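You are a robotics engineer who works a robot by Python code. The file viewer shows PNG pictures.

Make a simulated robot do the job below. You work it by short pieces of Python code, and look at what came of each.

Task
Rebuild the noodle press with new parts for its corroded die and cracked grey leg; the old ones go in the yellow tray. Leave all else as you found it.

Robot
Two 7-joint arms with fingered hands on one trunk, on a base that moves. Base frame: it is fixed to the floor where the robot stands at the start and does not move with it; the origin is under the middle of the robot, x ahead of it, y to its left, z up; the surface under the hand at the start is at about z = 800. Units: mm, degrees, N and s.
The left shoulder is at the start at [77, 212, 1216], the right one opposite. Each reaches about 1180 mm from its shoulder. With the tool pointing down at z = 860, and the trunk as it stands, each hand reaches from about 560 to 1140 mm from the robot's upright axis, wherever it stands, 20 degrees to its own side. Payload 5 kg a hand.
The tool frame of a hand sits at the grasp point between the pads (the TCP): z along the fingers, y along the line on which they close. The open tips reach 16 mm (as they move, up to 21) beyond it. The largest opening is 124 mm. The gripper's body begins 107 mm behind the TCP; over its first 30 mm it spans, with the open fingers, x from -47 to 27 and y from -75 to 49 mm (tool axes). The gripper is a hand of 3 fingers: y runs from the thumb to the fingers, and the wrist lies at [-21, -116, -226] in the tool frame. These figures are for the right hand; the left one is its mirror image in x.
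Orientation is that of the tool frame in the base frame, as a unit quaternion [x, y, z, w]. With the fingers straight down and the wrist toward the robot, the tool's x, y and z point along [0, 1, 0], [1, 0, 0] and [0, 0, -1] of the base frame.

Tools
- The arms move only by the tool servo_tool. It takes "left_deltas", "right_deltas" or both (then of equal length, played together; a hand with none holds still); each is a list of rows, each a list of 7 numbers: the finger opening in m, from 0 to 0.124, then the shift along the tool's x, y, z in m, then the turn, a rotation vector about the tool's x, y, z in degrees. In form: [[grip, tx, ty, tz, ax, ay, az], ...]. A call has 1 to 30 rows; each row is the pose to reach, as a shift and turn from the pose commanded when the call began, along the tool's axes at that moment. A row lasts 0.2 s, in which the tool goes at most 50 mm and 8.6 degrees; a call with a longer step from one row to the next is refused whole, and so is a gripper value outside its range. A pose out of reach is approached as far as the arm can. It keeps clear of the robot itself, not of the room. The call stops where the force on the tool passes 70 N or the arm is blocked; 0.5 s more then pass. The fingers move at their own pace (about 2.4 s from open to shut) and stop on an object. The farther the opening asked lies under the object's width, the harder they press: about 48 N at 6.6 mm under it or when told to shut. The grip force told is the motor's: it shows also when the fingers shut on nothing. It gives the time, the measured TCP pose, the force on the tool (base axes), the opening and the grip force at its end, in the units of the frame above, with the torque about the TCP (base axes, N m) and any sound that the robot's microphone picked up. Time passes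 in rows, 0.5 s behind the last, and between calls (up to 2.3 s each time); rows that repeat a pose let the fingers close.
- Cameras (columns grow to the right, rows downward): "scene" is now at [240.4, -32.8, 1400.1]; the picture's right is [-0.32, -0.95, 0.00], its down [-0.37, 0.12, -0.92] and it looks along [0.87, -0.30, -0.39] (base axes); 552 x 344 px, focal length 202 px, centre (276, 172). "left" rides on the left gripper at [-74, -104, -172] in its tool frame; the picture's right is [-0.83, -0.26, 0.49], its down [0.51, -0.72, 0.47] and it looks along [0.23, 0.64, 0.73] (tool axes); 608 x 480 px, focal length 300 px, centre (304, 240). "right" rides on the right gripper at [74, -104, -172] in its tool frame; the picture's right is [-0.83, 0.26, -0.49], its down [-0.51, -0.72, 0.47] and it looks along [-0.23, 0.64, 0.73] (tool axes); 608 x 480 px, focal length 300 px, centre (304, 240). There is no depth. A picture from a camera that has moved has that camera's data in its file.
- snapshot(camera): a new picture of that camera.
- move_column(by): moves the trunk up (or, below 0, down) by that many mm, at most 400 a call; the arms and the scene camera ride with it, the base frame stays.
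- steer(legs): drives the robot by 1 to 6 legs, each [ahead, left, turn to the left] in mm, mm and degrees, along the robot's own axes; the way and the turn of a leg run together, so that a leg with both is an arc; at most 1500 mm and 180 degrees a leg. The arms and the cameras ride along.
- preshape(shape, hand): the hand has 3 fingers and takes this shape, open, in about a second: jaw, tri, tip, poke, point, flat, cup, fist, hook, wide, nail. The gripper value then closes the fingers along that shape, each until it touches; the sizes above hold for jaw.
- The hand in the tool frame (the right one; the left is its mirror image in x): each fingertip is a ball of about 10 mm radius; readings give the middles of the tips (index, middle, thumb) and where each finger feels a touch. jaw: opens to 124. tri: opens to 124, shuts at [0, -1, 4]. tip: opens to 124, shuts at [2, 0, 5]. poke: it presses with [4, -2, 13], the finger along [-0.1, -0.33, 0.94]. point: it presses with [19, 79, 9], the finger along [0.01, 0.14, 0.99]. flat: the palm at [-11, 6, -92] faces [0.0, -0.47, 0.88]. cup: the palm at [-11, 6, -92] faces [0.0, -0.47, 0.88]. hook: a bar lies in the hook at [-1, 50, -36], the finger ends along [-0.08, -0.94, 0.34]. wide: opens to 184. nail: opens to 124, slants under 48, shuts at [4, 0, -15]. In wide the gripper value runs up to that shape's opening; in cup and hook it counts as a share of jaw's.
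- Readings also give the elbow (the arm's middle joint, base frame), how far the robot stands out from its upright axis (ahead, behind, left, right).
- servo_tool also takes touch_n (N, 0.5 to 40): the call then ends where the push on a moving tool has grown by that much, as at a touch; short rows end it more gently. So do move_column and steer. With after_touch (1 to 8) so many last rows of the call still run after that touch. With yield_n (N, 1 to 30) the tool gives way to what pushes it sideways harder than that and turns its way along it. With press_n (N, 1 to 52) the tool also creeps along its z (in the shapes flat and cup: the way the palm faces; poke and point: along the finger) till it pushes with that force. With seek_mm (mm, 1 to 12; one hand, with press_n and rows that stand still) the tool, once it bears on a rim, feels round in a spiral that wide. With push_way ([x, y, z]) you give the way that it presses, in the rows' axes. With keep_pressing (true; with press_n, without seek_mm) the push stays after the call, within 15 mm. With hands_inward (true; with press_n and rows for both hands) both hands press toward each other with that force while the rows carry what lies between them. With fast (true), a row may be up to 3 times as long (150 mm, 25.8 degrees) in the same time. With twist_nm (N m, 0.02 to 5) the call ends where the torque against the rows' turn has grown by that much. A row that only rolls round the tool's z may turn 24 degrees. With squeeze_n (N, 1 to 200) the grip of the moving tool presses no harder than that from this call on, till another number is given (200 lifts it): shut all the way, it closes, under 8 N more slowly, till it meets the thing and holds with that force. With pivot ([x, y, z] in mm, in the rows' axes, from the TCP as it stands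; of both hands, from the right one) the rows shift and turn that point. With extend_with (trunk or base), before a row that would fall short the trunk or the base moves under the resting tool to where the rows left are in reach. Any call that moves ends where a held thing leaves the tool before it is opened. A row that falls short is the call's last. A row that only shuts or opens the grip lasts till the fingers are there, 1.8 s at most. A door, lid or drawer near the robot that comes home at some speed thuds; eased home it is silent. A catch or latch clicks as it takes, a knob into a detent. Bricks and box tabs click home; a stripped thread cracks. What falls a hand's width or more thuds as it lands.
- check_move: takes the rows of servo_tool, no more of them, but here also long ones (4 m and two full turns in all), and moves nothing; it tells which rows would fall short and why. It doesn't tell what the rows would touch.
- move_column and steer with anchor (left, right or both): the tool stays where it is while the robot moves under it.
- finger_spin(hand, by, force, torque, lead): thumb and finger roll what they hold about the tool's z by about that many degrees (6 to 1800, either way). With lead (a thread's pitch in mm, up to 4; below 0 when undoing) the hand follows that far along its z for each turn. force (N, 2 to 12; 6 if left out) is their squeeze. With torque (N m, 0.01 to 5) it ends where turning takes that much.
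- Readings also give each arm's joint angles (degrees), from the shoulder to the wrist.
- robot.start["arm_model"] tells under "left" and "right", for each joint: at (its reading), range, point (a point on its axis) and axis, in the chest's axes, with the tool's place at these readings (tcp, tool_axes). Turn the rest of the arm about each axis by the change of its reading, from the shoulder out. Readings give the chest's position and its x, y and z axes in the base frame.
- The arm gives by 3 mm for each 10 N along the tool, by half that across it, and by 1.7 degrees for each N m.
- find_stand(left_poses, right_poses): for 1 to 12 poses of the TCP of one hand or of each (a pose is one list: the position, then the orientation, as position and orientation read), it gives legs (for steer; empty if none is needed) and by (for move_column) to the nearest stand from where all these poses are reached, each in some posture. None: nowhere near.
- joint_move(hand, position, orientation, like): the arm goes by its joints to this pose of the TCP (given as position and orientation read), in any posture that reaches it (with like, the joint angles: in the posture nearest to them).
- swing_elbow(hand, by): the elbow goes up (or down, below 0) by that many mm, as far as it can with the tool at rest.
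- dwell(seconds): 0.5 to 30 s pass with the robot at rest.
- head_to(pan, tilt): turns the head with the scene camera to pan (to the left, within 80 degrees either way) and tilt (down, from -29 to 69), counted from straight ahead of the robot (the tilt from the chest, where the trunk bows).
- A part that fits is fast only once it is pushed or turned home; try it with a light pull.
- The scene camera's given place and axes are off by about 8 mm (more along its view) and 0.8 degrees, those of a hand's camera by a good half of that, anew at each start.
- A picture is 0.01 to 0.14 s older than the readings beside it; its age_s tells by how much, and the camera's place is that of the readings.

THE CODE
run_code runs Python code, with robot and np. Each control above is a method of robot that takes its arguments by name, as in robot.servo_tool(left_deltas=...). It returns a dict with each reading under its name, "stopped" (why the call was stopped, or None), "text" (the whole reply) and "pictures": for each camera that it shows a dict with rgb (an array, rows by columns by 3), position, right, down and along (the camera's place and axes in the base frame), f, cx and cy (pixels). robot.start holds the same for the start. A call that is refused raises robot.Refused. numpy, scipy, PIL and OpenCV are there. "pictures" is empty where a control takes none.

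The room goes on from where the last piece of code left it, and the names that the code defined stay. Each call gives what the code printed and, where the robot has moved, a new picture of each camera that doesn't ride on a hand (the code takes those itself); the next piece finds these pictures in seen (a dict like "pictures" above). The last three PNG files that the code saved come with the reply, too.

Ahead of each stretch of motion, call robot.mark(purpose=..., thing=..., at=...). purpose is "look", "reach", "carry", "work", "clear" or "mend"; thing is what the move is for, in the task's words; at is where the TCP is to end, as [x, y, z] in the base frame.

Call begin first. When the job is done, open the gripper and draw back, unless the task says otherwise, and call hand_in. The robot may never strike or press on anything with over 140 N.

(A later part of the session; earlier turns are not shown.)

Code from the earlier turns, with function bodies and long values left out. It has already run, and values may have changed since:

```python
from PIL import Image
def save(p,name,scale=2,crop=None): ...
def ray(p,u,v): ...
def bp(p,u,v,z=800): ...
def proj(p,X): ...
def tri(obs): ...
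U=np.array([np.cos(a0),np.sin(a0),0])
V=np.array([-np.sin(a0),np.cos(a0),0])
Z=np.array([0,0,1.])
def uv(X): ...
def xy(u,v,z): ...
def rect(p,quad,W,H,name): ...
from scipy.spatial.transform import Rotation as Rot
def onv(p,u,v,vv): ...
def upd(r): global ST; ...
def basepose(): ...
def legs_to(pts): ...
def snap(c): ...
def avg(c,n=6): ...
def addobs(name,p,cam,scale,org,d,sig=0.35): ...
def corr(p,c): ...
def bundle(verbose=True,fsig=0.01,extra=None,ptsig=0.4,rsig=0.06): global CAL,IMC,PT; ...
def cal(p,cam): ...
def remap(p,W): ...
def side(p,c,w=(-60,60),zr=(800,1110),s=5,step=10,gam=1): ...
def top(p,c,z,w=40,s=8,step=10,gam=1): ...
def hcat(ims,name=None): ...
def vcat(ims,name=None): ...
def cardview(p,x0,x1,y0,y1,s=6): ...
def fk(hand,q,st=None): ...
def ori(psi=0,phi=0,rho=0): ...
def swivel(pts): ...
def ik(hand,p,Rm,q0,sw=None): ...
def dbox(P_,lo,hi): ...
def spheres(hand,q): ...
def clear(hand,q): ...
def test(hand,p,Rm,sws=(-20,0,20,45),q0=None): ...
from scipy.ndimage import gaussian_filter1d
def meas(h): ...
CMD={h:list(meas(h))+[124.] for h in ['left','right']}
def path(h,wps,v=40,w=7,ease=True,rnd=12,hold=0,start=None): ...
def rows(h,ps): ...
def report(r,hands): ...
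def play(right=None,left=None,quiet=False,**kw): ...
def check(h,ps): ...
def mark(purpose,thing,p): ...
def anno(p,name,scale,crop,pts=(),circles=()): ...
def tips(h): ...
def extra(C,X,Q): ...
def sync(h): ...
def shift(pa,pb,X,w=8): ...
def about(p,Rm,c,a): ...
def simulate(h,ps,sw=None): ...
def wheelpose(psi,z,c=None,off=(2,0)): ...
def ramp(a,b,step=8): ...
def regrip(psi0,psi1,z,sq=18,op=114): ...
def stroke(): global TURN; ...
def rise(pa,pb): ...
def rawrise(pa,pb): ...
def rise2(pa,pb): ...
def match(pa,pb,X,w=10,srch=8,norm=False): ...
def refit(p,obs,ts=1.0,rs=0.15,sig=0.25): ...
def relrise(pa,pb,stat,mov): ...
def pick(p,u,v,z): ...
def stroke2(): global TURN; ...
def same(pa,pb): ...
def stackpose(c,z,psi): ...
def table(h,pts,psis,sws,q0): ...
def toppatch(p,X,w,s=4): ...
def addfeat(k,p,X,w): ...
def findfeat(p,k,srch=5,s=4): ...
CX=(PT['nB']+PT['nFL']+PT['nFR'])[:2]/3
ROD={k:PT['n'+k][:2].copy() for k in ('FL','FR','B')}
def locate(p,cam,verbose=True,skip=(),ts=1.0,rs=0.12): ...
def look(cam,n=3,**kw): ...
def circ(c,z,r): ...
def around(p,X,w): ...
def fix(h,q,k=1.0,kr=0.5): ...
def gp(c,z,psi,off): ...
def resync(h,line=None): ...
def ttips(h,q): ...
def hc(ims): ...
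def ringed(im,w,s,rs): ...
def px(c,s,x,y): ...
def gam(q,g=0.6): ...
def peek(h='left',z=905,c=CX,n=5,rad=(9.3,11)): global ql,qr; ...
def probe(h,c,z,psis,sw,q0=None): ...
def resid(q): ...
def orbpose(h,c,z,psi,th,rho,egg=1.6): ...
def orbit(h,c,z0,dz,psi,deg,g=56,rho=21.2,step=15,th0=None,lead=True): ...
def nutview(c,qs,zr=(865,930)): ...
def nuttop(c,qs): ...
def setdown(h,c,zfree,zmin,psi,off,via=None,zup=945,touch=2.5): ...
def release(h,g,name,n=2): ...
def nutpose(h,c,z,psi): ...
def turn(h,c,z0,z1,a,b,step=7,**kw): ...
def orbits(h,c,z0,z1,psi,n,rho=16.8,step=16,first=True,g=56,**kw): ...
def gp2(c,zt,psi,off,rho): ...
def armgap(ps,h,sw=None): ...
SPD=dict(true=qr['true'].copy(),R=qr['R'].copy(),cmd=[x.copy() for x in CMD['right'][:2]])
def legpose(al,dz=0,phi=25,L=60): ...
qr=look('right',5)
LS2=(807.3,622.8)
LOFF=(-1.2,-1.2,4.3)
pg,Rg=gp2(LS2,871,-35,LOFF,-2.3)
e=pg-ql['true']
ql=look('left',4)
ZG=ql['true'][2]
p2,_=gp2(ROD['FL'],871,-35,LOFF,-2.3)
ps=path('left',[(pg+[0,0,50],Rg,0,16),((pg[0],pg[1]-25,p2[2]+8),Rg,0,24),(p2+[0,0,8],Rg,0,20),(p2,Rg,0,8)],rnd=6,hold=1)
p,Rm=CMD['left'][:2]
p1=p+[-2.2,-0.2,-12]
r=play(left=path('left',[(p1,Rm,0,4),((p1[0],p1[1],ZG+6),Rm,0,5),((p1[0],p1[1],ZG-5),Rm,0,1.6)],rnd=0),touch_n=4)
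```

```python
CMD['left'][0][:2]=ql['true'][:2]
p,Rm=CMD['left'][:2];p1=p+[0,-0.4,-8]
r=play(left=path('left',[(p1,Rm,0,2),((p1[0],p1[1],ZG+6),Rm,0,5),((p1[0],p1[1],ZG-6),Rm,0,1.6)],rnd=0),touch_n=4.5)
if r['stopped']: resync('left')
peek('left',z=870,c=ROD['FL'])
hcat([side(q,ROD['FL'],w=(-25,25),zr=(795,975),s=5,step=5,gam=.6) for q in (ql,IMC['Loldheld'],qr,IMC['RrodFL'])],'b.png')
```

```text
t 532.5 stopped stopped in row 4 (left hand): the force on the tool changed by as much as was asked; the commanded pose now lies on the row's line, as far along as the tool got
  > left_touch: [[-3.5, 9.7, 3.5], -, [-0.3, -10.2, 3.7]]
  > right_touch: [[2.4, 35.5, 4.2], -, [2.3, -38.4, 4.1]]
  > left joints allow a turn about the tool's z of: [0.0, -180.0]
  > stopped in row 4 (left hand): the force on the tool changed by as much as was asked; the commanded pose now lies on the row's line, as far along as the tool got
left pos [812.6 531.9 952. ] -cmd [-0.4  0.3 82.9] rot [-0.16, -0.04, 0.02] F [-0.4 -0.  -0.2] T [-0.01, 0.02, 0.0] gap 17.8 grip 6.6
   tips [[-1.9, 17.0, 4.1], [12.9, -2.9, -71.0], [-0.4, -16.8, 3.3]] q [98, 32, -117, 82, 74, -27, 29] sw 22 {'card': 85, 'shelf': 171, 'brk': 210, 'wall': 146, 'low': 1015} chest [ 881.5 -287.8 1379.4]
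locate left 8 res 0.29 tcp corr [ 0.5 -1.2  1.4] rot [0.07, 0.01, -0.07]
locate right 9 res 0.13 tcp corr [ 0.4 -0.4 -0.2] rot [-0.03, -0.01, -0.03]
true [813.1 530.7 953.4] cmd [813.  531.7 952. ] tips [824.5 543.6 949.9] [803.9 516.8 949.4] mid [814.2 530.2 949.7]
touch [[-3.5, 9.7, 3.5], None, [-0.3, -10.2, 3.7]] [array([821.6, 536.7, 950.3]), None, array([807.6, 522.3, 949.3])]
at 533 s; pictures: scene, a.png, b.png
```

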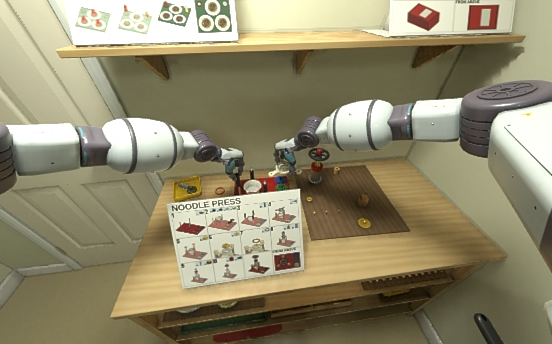

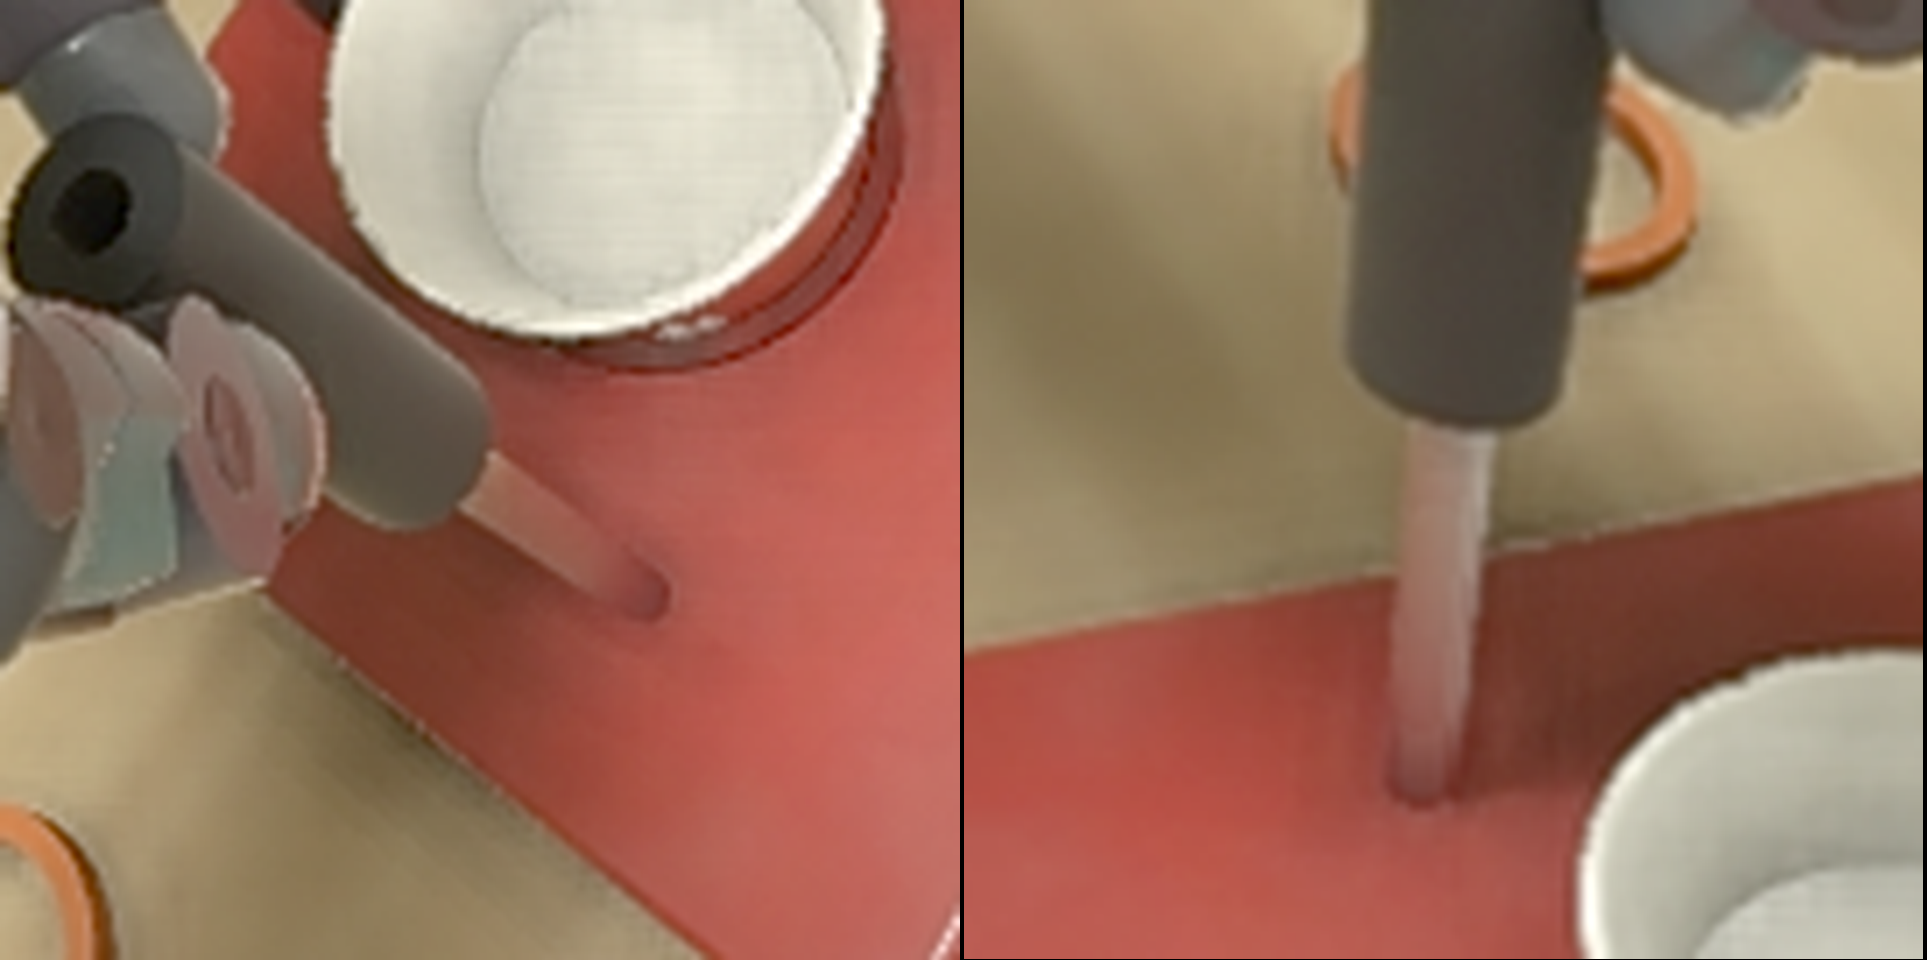

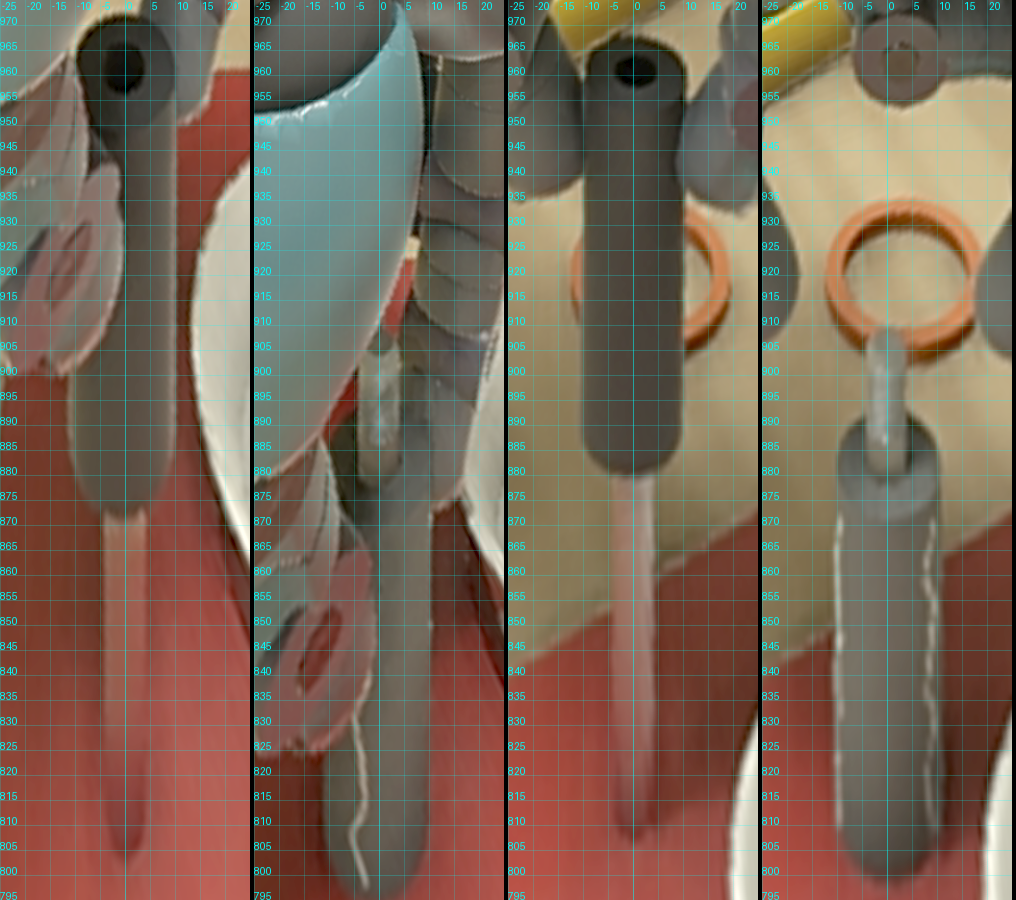

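```python
def edges(q,c,z0,z1,w=16,s=10,exp=None):
    """left and right edge (mm across the view) of an upright cylinder, and the view's right vector"""
    c3=xy(c[0],c[1],0);d=c3-np.array(q['position']);d[2]=0;d/=np.linalg.norm(d);rt=np.array([d[1],-d[0],0])
    a=np.arange(-w,w,1/s)+.5/s;z=np.arange(z0,z1,.5);im=remap(q,c3+a[None,:,None]*rt+z[:,None,None]*Z).astype(float).mean(0)
    g=np.linalg.norm(gaussian_filter1d(im,3,axis=0,order=1),axis=1);out=[]
    for sg in (-1,1):
        m=np.abs(a-sg*exp)<2.6;out.append(a[m][g[m].argmax()])
    return np.mean(out),out[1]-out[0],uv(rt)[:2]
def offs(qs,c,zs,exp):
    E=[edges(q,c,*z,exp=exp) for q,z in zip(qs,zs)];print([(round(e[0],2),round(e[1],1)) for e in E])
    return np.linalg.solve(np.array([e[2] for e in E]),[e[0] for e in E])
def legerr():
    a=offs((ql,qr),ROD['FL'],((886,898),(892,902)),10.2);b=offs((ql,qr),ROD['FL'],((850,866),(866,877)),4);print('leg',a,'rod',b,'err',np.round(a-b,2).tolist());return a-b
e=legerr()
p,Rm=CMD['left'][:2];p1=p+[-e[0],-e[1],0.3]
r=play(left=[(p1,Rm,0)]*2,quiet=True)
ql=look('left',5);qr=look('right',5);e=legerr()
```

```text
[(np.float64(-0.7), np.float64(21.5)), (np.float64(-0.15), np.float64(20.2))]
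[(np.float64(-0.05), np.float64(8.2)), (np.float64(-0.05), np.float64(8.0))]
leg [-0.7  0.2] rod [-0.1 -0. ] err [-0.64, 0.26]
locate left 8 res 0.23 tcp corr [ 0.4 -1.  -0.1] rot [-0.02, -0.0, -0.09]
locate right 9 res 0.09 tcp corr [ 0.4 -0.4 -0.3] rot [-0.03, -0.01, -0.03]
[(np.float64(-0.35), np.float64(21.6)), (np.float64(-0.1), np.float64(20.5))]
[(np.float64(-0.0), np.float64(8.1)), (np.float64(-0.05), np.float64(8.2))]
leg [-0.3  0.1] rod [-0.  -0.1] err [-0.35, 0.15]
at 533 s; pictures: scene
```

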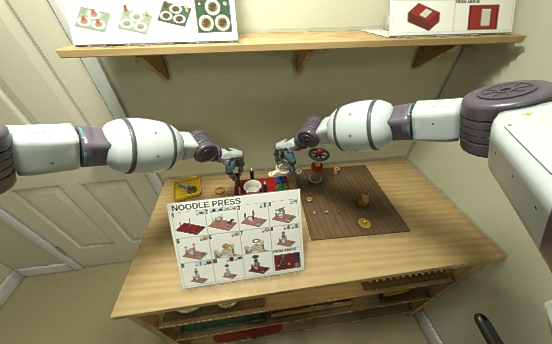

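```python
p,Rm=CMD['left'][:2];p1=p+[0.4,-0.2,-0.6]
r=play(left=path('left',[(p1,Rm,0,.8),(p1+[0,0,-7],Rm,0,1.4)],rnd=0),touch_n=4.5)
if r['stopped']: resync('left')
ql=look('left',5);qr=look('right',5);print(ql['true'])
hcat([side(q,ROD['FL'],w=(-25,25),zr=(850,975),s=7,step=5,gam=.6) for q in (ql,qr)],'b.png')
```

```text
t 535.0 stopped None
  > left_touch: [[-3.2, 10.1, 4.2], -, [0.4, -9.8, 3.9]]
  > right_touch: [[2.3, 35.8, 5.0], -, [3.1, -38.6, 3.5]]
  > left joints allow a turn about the tool's z of: [0.0, -180.0]
left pos [812.4 530.2 945.1] -cmd [-1.7 -1.   0.4] rot [-0.16, -0.04, 0.02] F [ 0.4 -0.1 -0.8] T [0.02, -0.03, 0.01] gap 17.8 grip 6.9
   tips [[-1.9, 17.0, 4.1], [12.9, -2.9, -71.0], [-0.4, -16.8, 3.3]] q [97, 32, -117, 82, 73, -26, 30] sw 21 {'card': 81, 'shelf': 175, 'brk': 215, 'wall': 147, 'low': 1008} chest [ 881.6 -287.1 1379.4]
locate left 8 res 0.27 tcp corr [-0.2 -0.6 -0.1] rot [-0.04, -0.03, -0.08]
locate right 9 res 0.10 tcp corr [ 0.3 -0.4 -0.2] rot [-0.03, -0.01, -0.03]
[812.2 529.6 945. ]
at 535 s; pictures: scene, b.png
```

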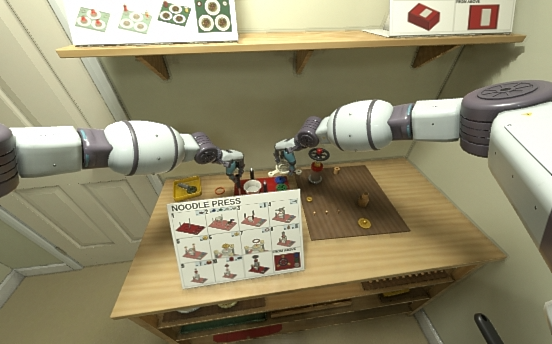

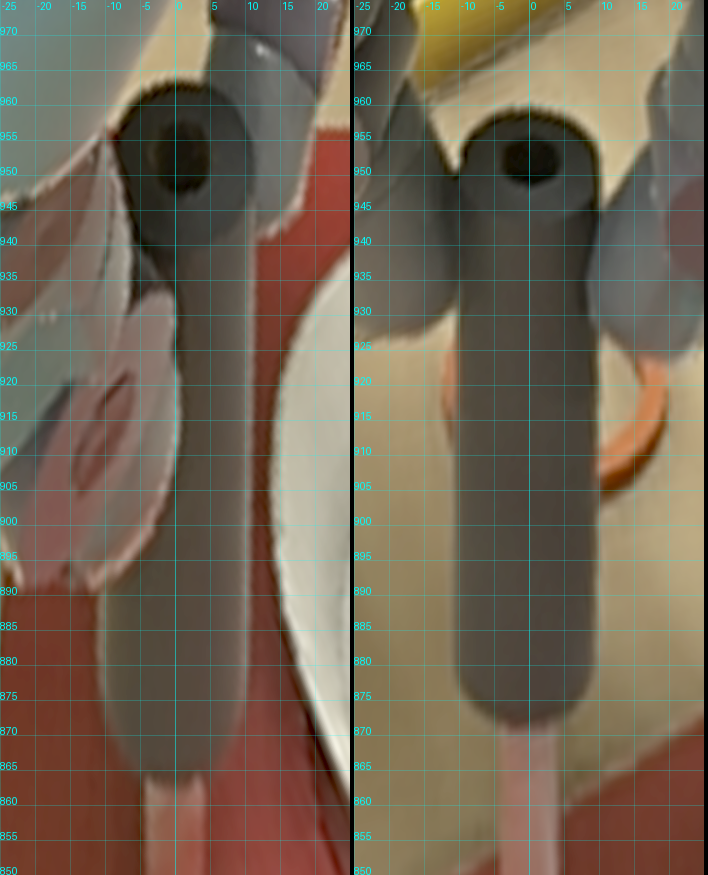

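```python
p,Rm=CMD['left'][:2];p1=p+[-0.5,0.4,0]
r=play(left=path('left',[((p1[0],p1[1],ZG+6),Rm,0,5),((p1[0],p1[1],ZG-7),Rm,0,1.6)],rnd=0),touch_n=5)
if r['stopped']: resync('left')
ql=look('left',5);qr=look('right',5);print(ql['true'])
hcat([side(q,ROD['FL'],w=(-25,25),zr=(795,925),s=7,step=5,gam=.6) for q in (ql,IMC['Loldheld'],qr,IMC['RrodFL'])],'b.png')
```

```text
t 539.8 stopped stopped in row 21 (left hand): the force on the tool changed by as much as was asked; the commanded pose now lies on the row's line, as far along as the tool got
  > left_touch: [[-2.8, 10.1, 4.9], -, [0.2, -10.6, 3.5]]
  > right_touch: [[1.1, 36.1, 4.7], -, [1.8, -38.6, 3.8]]
  > left joints allow a turn about the tool's z of: [0.0, -160.0]
  > stopped in row 21 (left hand): the force on the tool changed by as much as was asked; the commanded pose now lies on the row's line, as far along as the tool got
left pos [813.3 531.3 873.2] -cmd [-0.3 -0.3  5.1] rot [-0.16, -0.04, 0.02] F [-0.   0.7 -0.1] T [0.01, -0.02, 0.01] gap 17.3 grip 7.3
   tips [[-3.2, 16.2, 5.7], [12.9, -2.9, -71.0], [-1.0, -18.1, 3.0]] q [91, 29, -117, 77, 69, -23, 31] sw 22 {'card': 38, 'shelf': 220, 'brk': 258, 'wall': 147, 'low': 936} chest [ 881.4 -286.9 1379.1]
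locate left 8 res 0.27 tcp corr [-0.1 -0.5  0.4] rot [0.0, -0.05, -0.04]
locate right 9 res 0.12 tcp corr [ 0.3 -0.4 -0.4] rot [-0.03, -0.01, -0.03]
[813.1 530.8 873.6]
at 540 s; pictures: scene, b.png
```

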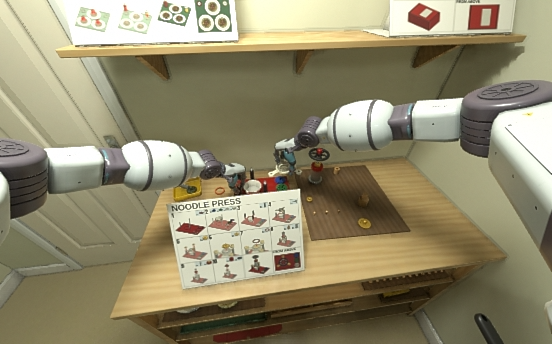

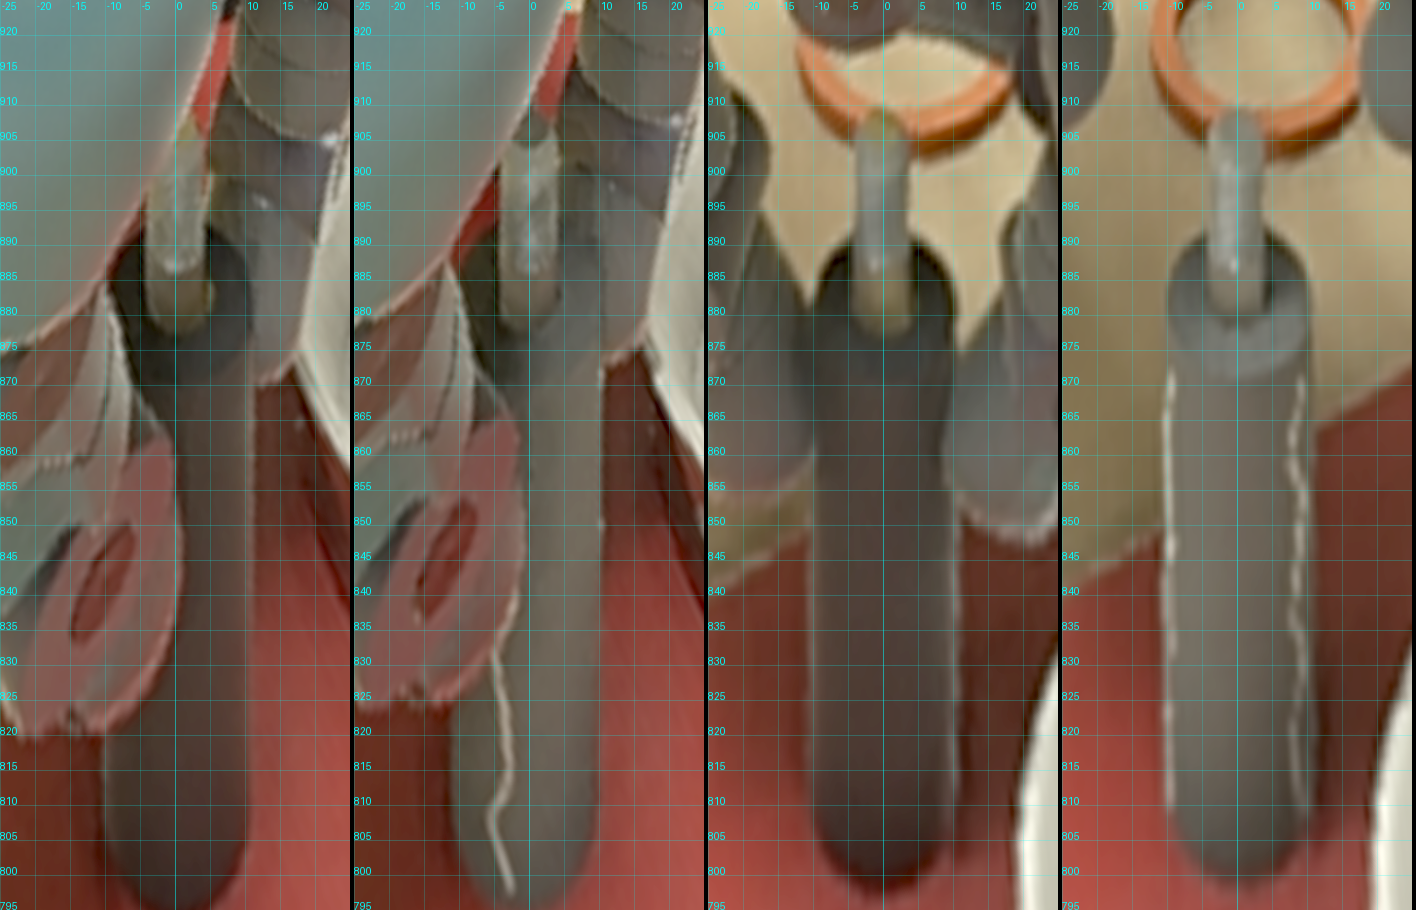

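```python
release('left',34,'new black leg')
p,Rm=CMD['left'][:2]
pl=path('left',[(p+[0,0,45],Rm,34,18),(p+[-25,-3,62],Rm,34,22),((675,515,935),ori(-35),38,30)],rnd=8)
fix('right',qr)
pg,Rg=SPD['cmd'];pg=np.array([*SPD['true'][:2],0])+[0,0,921.5]
pr=[tuple(CMD['right'])]*5+path('right',[(pg+[8,0,24],Rg,0,26),(pg,Rg,0,9)],rnd=8,hold=1)
mark('carry','spider plate of the press',SPD['true'])
r=play(left=pl,right=pr)
ql=look('left',6);qr=look('right',6);print(qr['true'],SPD['true'],np.degrees(Rot.from_matrix(qr['R']@SPD['R'].T).as_rotvec()))
im=lambda q:Image.fromarray(gam(q)['rgb']).crop((130,170,430,460)).resize((960,928),Image.LANCZOS)
hcat([im(IMC['Rsplift']),im(qr)],'a.png')
def eyes(q,z): return [ringed(top(q,ROD[k],z,w=16,s=10,step=4,gam=.8),16,10,(4,5,12.5)) for k in ('FL','FR','B')]
zt=890+qr['true'][2]-SPD['true'][2]
vcat([hc(eyes(qr,zt)+eyes(ql,zt)),hc(eyes(IMC['Rspheld'],890)+eyes(IMC['Lspheld'],890))],'b.png');print(zt)
```

```text
t 545.7 stopped None
  > right_touch: [[1.9, 35.6, 4.7], -, [2.2, -38.1, 4.6]]
  > left joints allow a turn about the tool's z of: [0.0, 0.0]
  > right joints allow a turn about the tool's z of: [130.0, -10.0]
right pos [874.6 564.  922.4] -cmd [-1.  -1.   0.9] rot [0.09, 0.13, 0.32] F [ 0.6  0.8 -1.8] T [0.03, -0.0, -0.02] gap 66.7 grip 11.8
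   tips [[0.3, 43.5, 4.9], [-12.9, -3.2, -70.6], [-0.4, -45.0, 4.1]] q [93, 22, -113, 73, -112, 32, -140] sw 19 {'card': 88, 'shelf': 175, 'brk': 213, 'wall': 112, 'low': 986} chest [ 881.5 -286.7 1379.1]
left pos [674.1 515.2 934.7] -cmd [-0.9  0.2 -0.3] rot [0.23, -0.23, 0.02] F [ 0.1 -1.   0.2] T [0.0, -0.02, -0.02] gap 36.8 grip 0.0
   tips [[-1.2, 28.2, 5.7], [13.4, -4.6, -57.2], [1.0, -29.0, 3.7]] q [97, 43, -118, 83, 88, -25, 9] sw 22 {'card': 68, 'shelf': 195, 'brk': 241, 'wall': 160, 'low': 997} chest [ 881.5 -286.7 1379.1]
locate left 6 res 0.16 tcp corr [ 0.1 -1.   0.6] rot [0.05, 0.06, 0.0]
locate right 5 res 0.13 tcp corr [ 0.2 -1.1 -0.9] rot [-0.01, -0.12, -0.03]
[874.8 562.9 921.5] [875.6 565.  888.1] [ 0.4 -0.   0.5]
923.367057733506
at 546 s; pictures: scene, a.png, b.png
```

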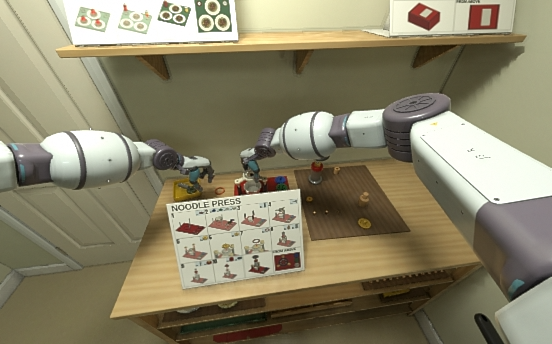

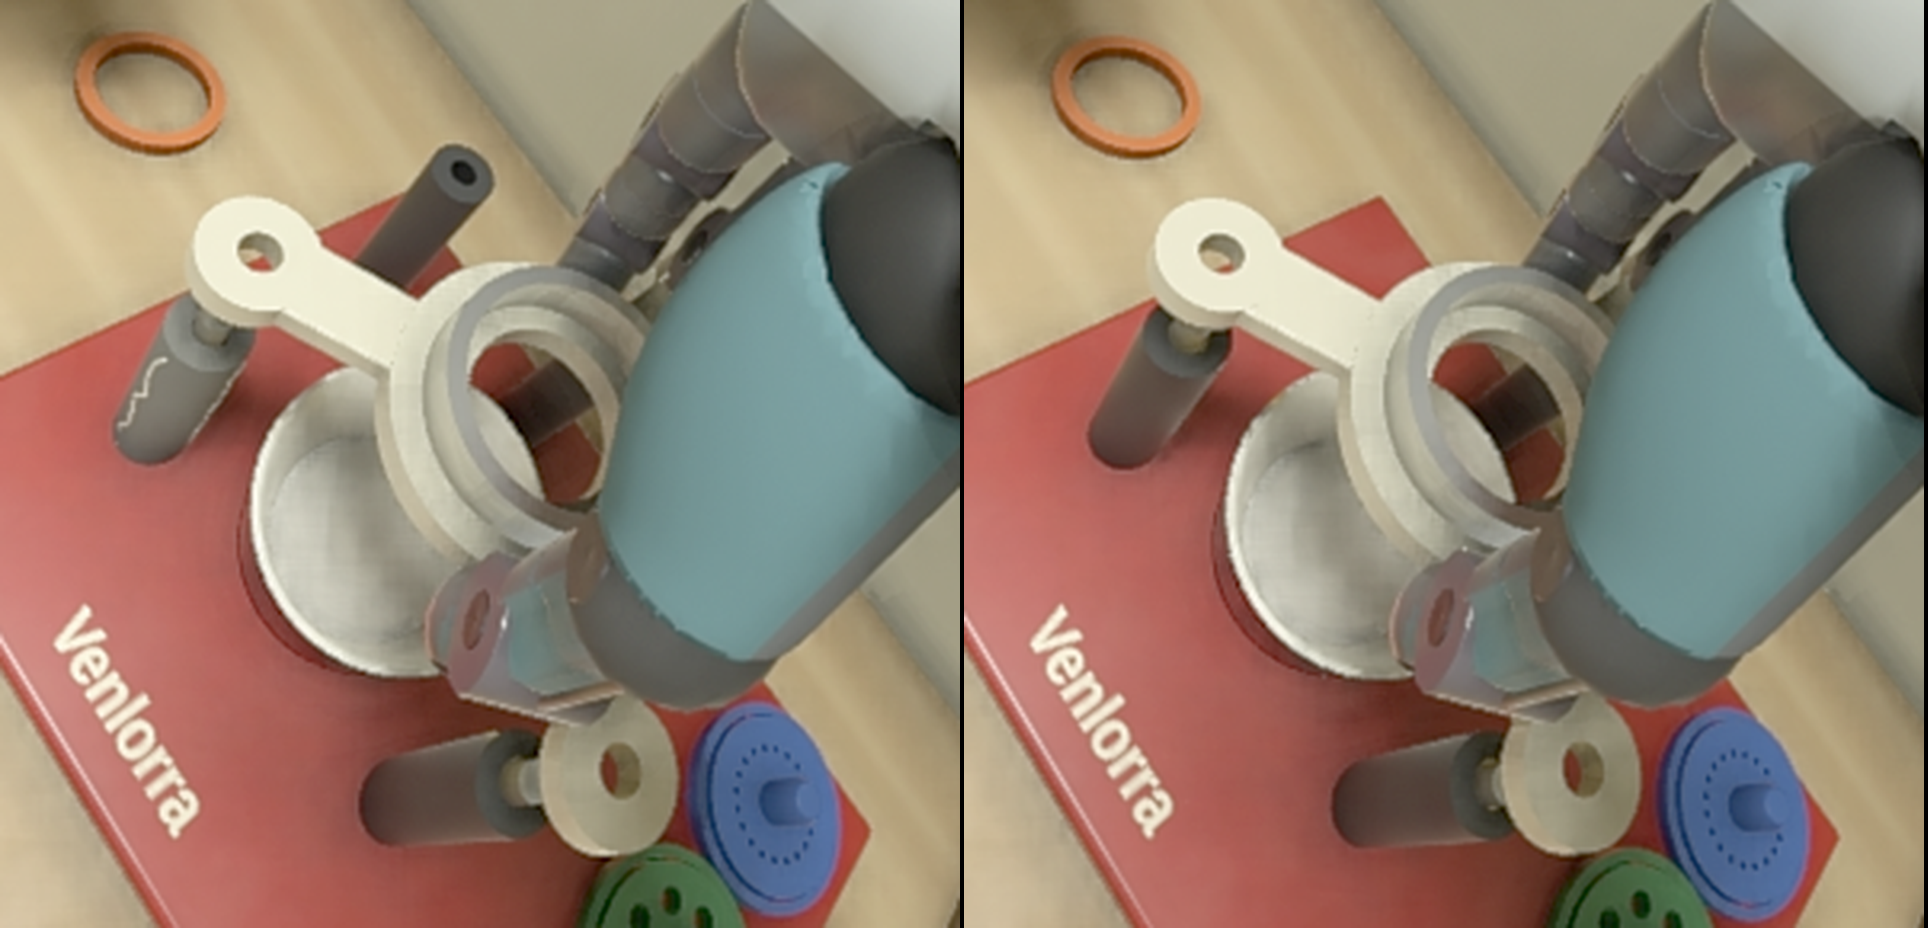

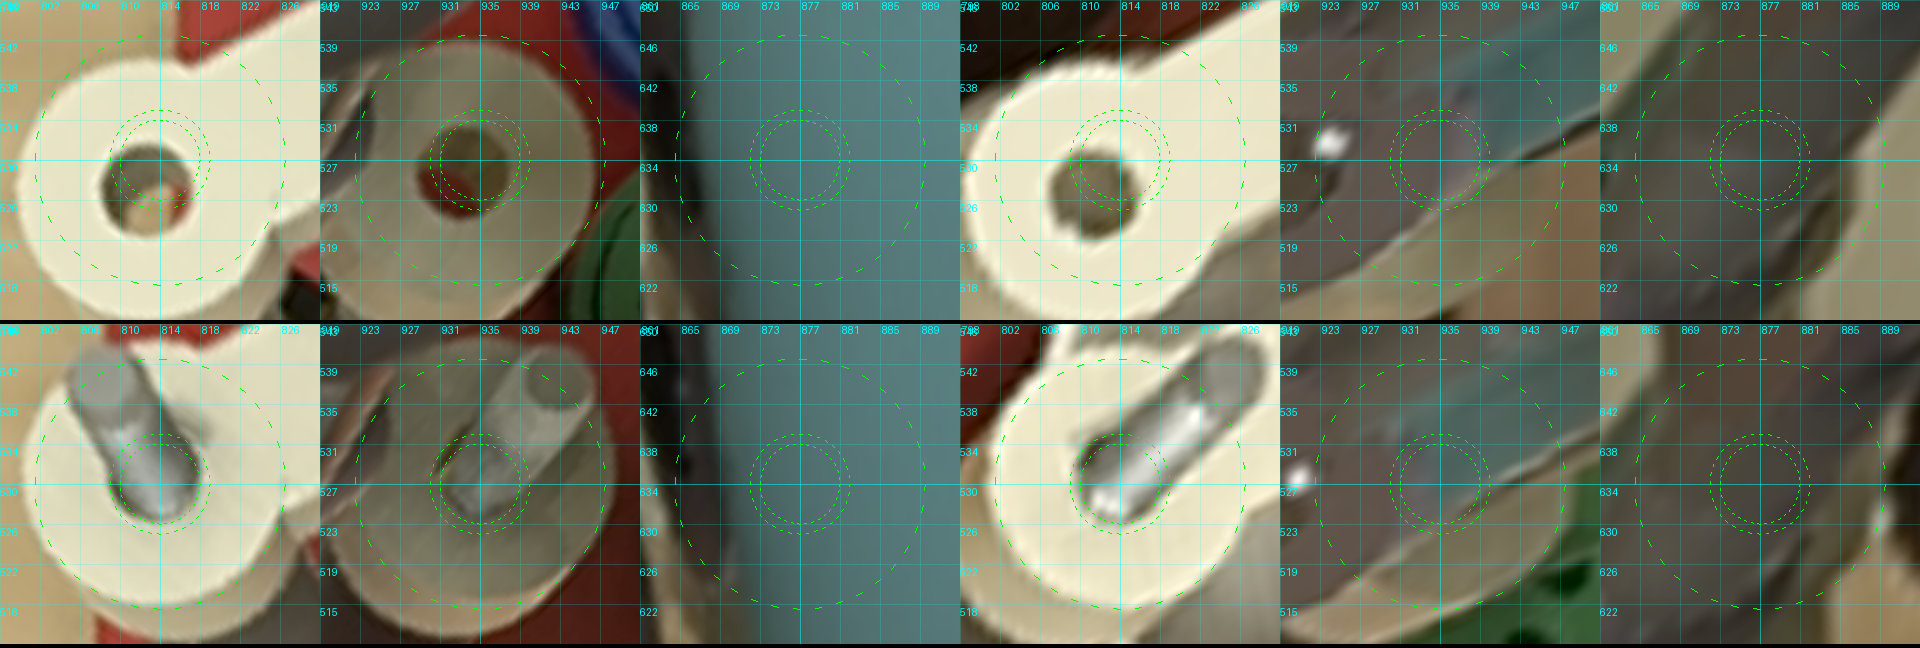

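```python
def hole(q,c,z,rad=4.6,dark=True,w=10,s=10):
    """middle of a round hole in a level face, by its edge"""
    a=np.arange(-w,w,1/s)+.5/s;im=remap(q,xy(c[0],c[1],z)+a[None,:,None]*U-a[:,None,None]*V).astype(np.float32)
    from scipy.ndimage import map_coordinates,gaussian_filter
    g=np.sqrt(sum(gaussian_filter(im[...,k],3,order=o)**2 for k in range(3) for o in ((1,0),(0,1))));t=np.linspace(0,2*np.pi,60,endpoint=False);best=(-1,)
    for dx in np.arange(-4,4.01,.1):
        for dy in np.arange(-4,4.01,.1):
            v=np.sqrt(map_coordinates(g,[(w-dy-rad*np.sin(t))*s-.5,(w+dx+rad*np.cos(t))*s-.5],order=1)).mean()
            if v>best[0]: best=(v,dx,dy)
    return np.array(best[1:])
def holes3(c,z,rad=4.6,qs=None):
    """error of a hole against c, and its height, from both cameras"""
    A=[];b=[]
    for q in qs or (ql,qr):
        e=hole(q,c,z,rad);P=uv(q['position']);k=(np.array(c[:2])-P[:2])/(P[2]-z)
        A+=[[1,0,k[0]],[0,1,k[1]]];b+=list(e)
    x,res,_,_=np.linalg.lstsq(np.array(A),np.array(b),rcond=None);return x[:2],z+x[2],np.round(np.array(A)@x-b,2)
def sperr(zt):
    e1,z1,res=holes3(ROD['FL'],zt);e2=hole(qr,ROD['FR'],z1);yaw=np.degrees((e2[1]-e1[1])/121.4);ec=(e1+e2)/2+[-np.radians(yaw)*35,0]
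    print('FL',np.round(e1,2).tolist(),'z %.1f'%z1,res.tolist(),'FR',np.round(e2,2).tolist(),'centre',np.round(ec,2).tolist(),'yaw %.2f'%yaw);return ec,yaw,z1
ec,yaw,z1=sperr(zt)
p,Rm=CMD['right'][:2];R1=Rot.from_euler('z',-yaw,degrees=True).as_matrix()@Rm;p1=p+[-ec[0],-ec[1],916.5-z1]
r=play(right=path('right',[(p1,R1,0,3)],hold=1),quiet=True)
ql=look('left',6);qr=look('right',6);ec,yaw,z1=sperr(916.5)
hc(eyes(qr,z1)[:2]+eyes(ql,z1)[:1]).save('b.png')
```

```text
FL [-1.66, -2.46] z 922.1 [-0.01, 0.06, 0.01, -0.06] FR [-1.2, -0.7] centre [-1.94, -1.58] yaw 0.83
locate left 6 res 0.16 tcp corr [ 0.1 -1.   0.7] rot [0.06, 0.06, 0.0]
locate right 5 res 0.18 tcp corr [ 0.7 -0.9 -1.9] rot [0.02, -0.19, -0.06]
FL [0.51, -0.18] z 916.5 [-0.02, 0.1, 0.02, -0.1] FR [1.1, -0.6] centre [0.93, -0.39] yaw -0.20
at 547 s; pictures: scene, b.png
```

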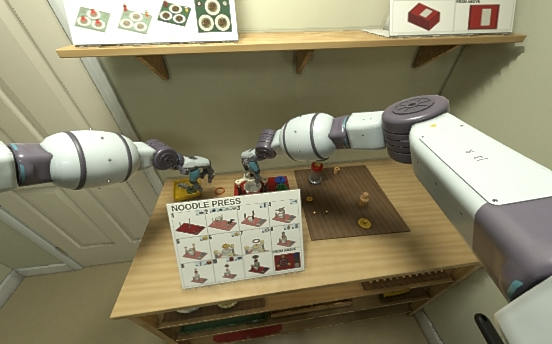

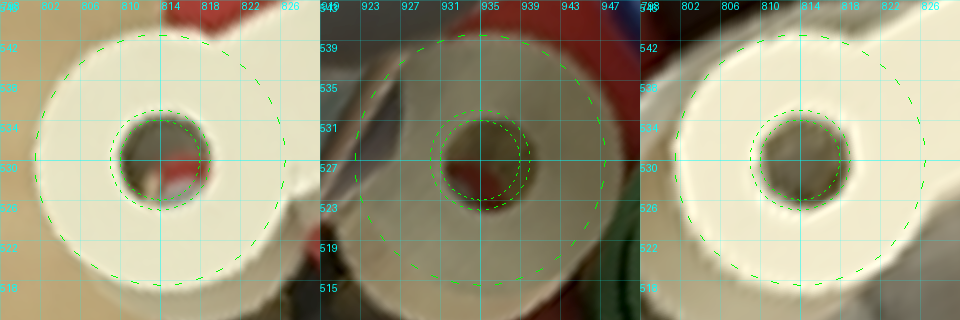

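```python
import inspect
np.set_printoptions(precision=2,suppress=True)
peek('right',910)
ec,yaw,z1=sperr(916.5)
print(meas('right'),CMD['right'])
```

```text
locate left 6 res 0.17 tcp corr [ 0.09 -1.    0.72] rot [0.05, 0.06, 0.0]
locate right 5 res 0.19 tcp corr [ 0.67 -0.86 -1.88] rot [0.02, -0.19, -0.06]
true [878.5  563.82 914.42] cmd [877.58 566.53 915.87] tips [857.77 602.15 910.21] [899.94 524.34 909.61] mid [878.85 563.24 909.91]
touch [[2.3, 35.9, 4.5], None, [2.1, -37.8, 4.2]] [array([859.6, 594.5, 910.5]), None, array([894.4, 529.5, 909.6])]
FL [0.58, -0.11] z 916.4 [-0.02, 0.09, 0.02, -0.09] FR [1.1, -0.5] centre [0.95, -0.31] yaw -0.18
(array([877.84, 564.69, 916.3 ]), array([[-0.88, -0.47, -0.01],
       [-0.47,  0.88,  0.01],
       [ 0.  ,  0.02, -1.  ]])) [array([877.58, 566.53, 915.87]), array([[-0.88, -0.47, -0.01],
       [-0.47,  0.88,  0.02],
       [ 0.  ,  0.02, -1.  ]]), 0.0]
at 547 s; pictures: a.png
```

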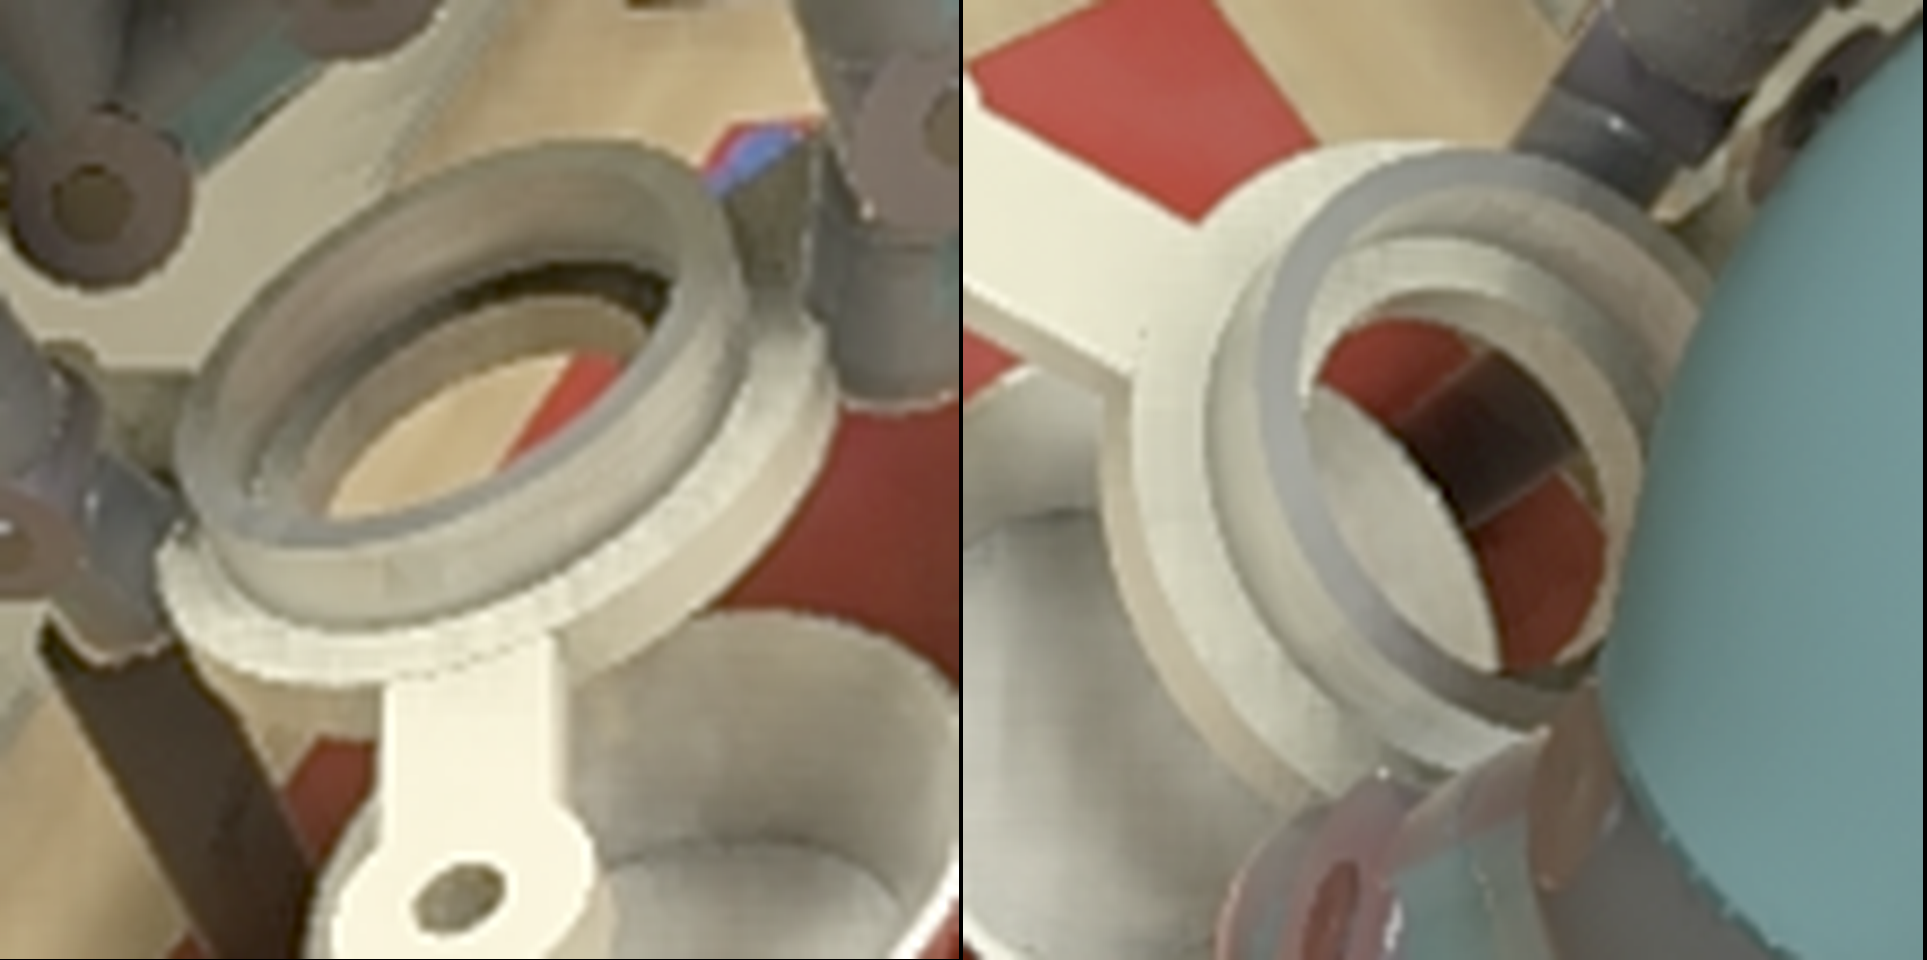

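```python
p0,R0,_=CMD['right']
Rz=Rot.from_euler('z',0.19,degrees=True).as_matrix()
c0=np.r_[CX+ec,0];p1=c0+Rz@(p0-c0);p1[:2]-=ec;R1=Rz@R0
mark('carry','spider of the noodle press',(p1[0],p1[1],889.5))
wps=[((p1[0],p1[1],p0[2]-1),R1,0,1.0),((p1[0],p1[1],p0[2]-6),R1,0,1.5),((p1[0],p1[1],901),R1,0,2.5),((p1[0],p1[1],896),R1,0,1.5),((p1[0],p1[1],892),R1,0,2.5),((p1[0],p1[1],888),R1,0,1.3)]
r=play(right=path('right',wps,ease=False,rnd=0),touch_n=3.5)
if r['stopped']: resync('right')
peek('right',895)
print(CMD['right'][0])
vcat([Image.open('a.png').resize((1200,600)),Image.fromarray(ql['rgb']).resize((1216,960))],'b.png')
```

```text
t 551.1 stopped stopped in row 17 (right hand): the force on the tool changed by as much as was asked; the commanded pose now lies on the row's line, as far along as the tool got
  > right_touch: [[1.8, 36.6, 5.7], -, [1.7, -38.8, 2.9]]
  > right joints allow a turn about the tool's z of: [120.0, 0.0]
  > stopped in row 17 (right hand): the force on the tool changed by as much as was asked; the commanded pose now lies on the row's line, as far along as the tool got
right pos [875.87 566.22 890.  ] -cmd [-0.76 -0.62  2.  ] rot [-0.17, 0.11, 0.05] F [0.69 0.75 1.  ] T [0.0, -0.02, 0.08] gap 66.3 grip 12.5
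   tips [[0.3, 42.0, 5.1], [-12.9, -3.2, -70.6], [-0.4, -45.0, 4.1]] q [90, 21, -114, 70, -114, 30, -139] sw 19 {'card': 64, 'shelf': 197, 'brk': 233, 'wall': 110, 'low': 953} chest [ 881.6  -286.91 1379.2 ]
locate left 5 res 0.06 tcp corr [ 0.28 -0.84  0.48] rot [0.06, 0.08, 0.0]
locate right 5 res 0.19 tcp corr [ 1.3  -0.47 -0.8 ] rot [0.0, -0.07, -0.11]
true [877.16 565.76 889.2 ] cmd [876.62 566.85 890.  ] tips [857.13 602.76 884.77] [898.6  526.27 884.39] mid [877.87 564.52 884.58]
touch [[1.8, 36.6, 5.7], None, [1.7, -38.8, 2.9]] [array([858.3, 597.3, 884.1]), None, array([893.8, 530.7, 885.7])]
[876.62 566.85 890.  ]
at 551 s; pictures: scene, a.png, b.png
```

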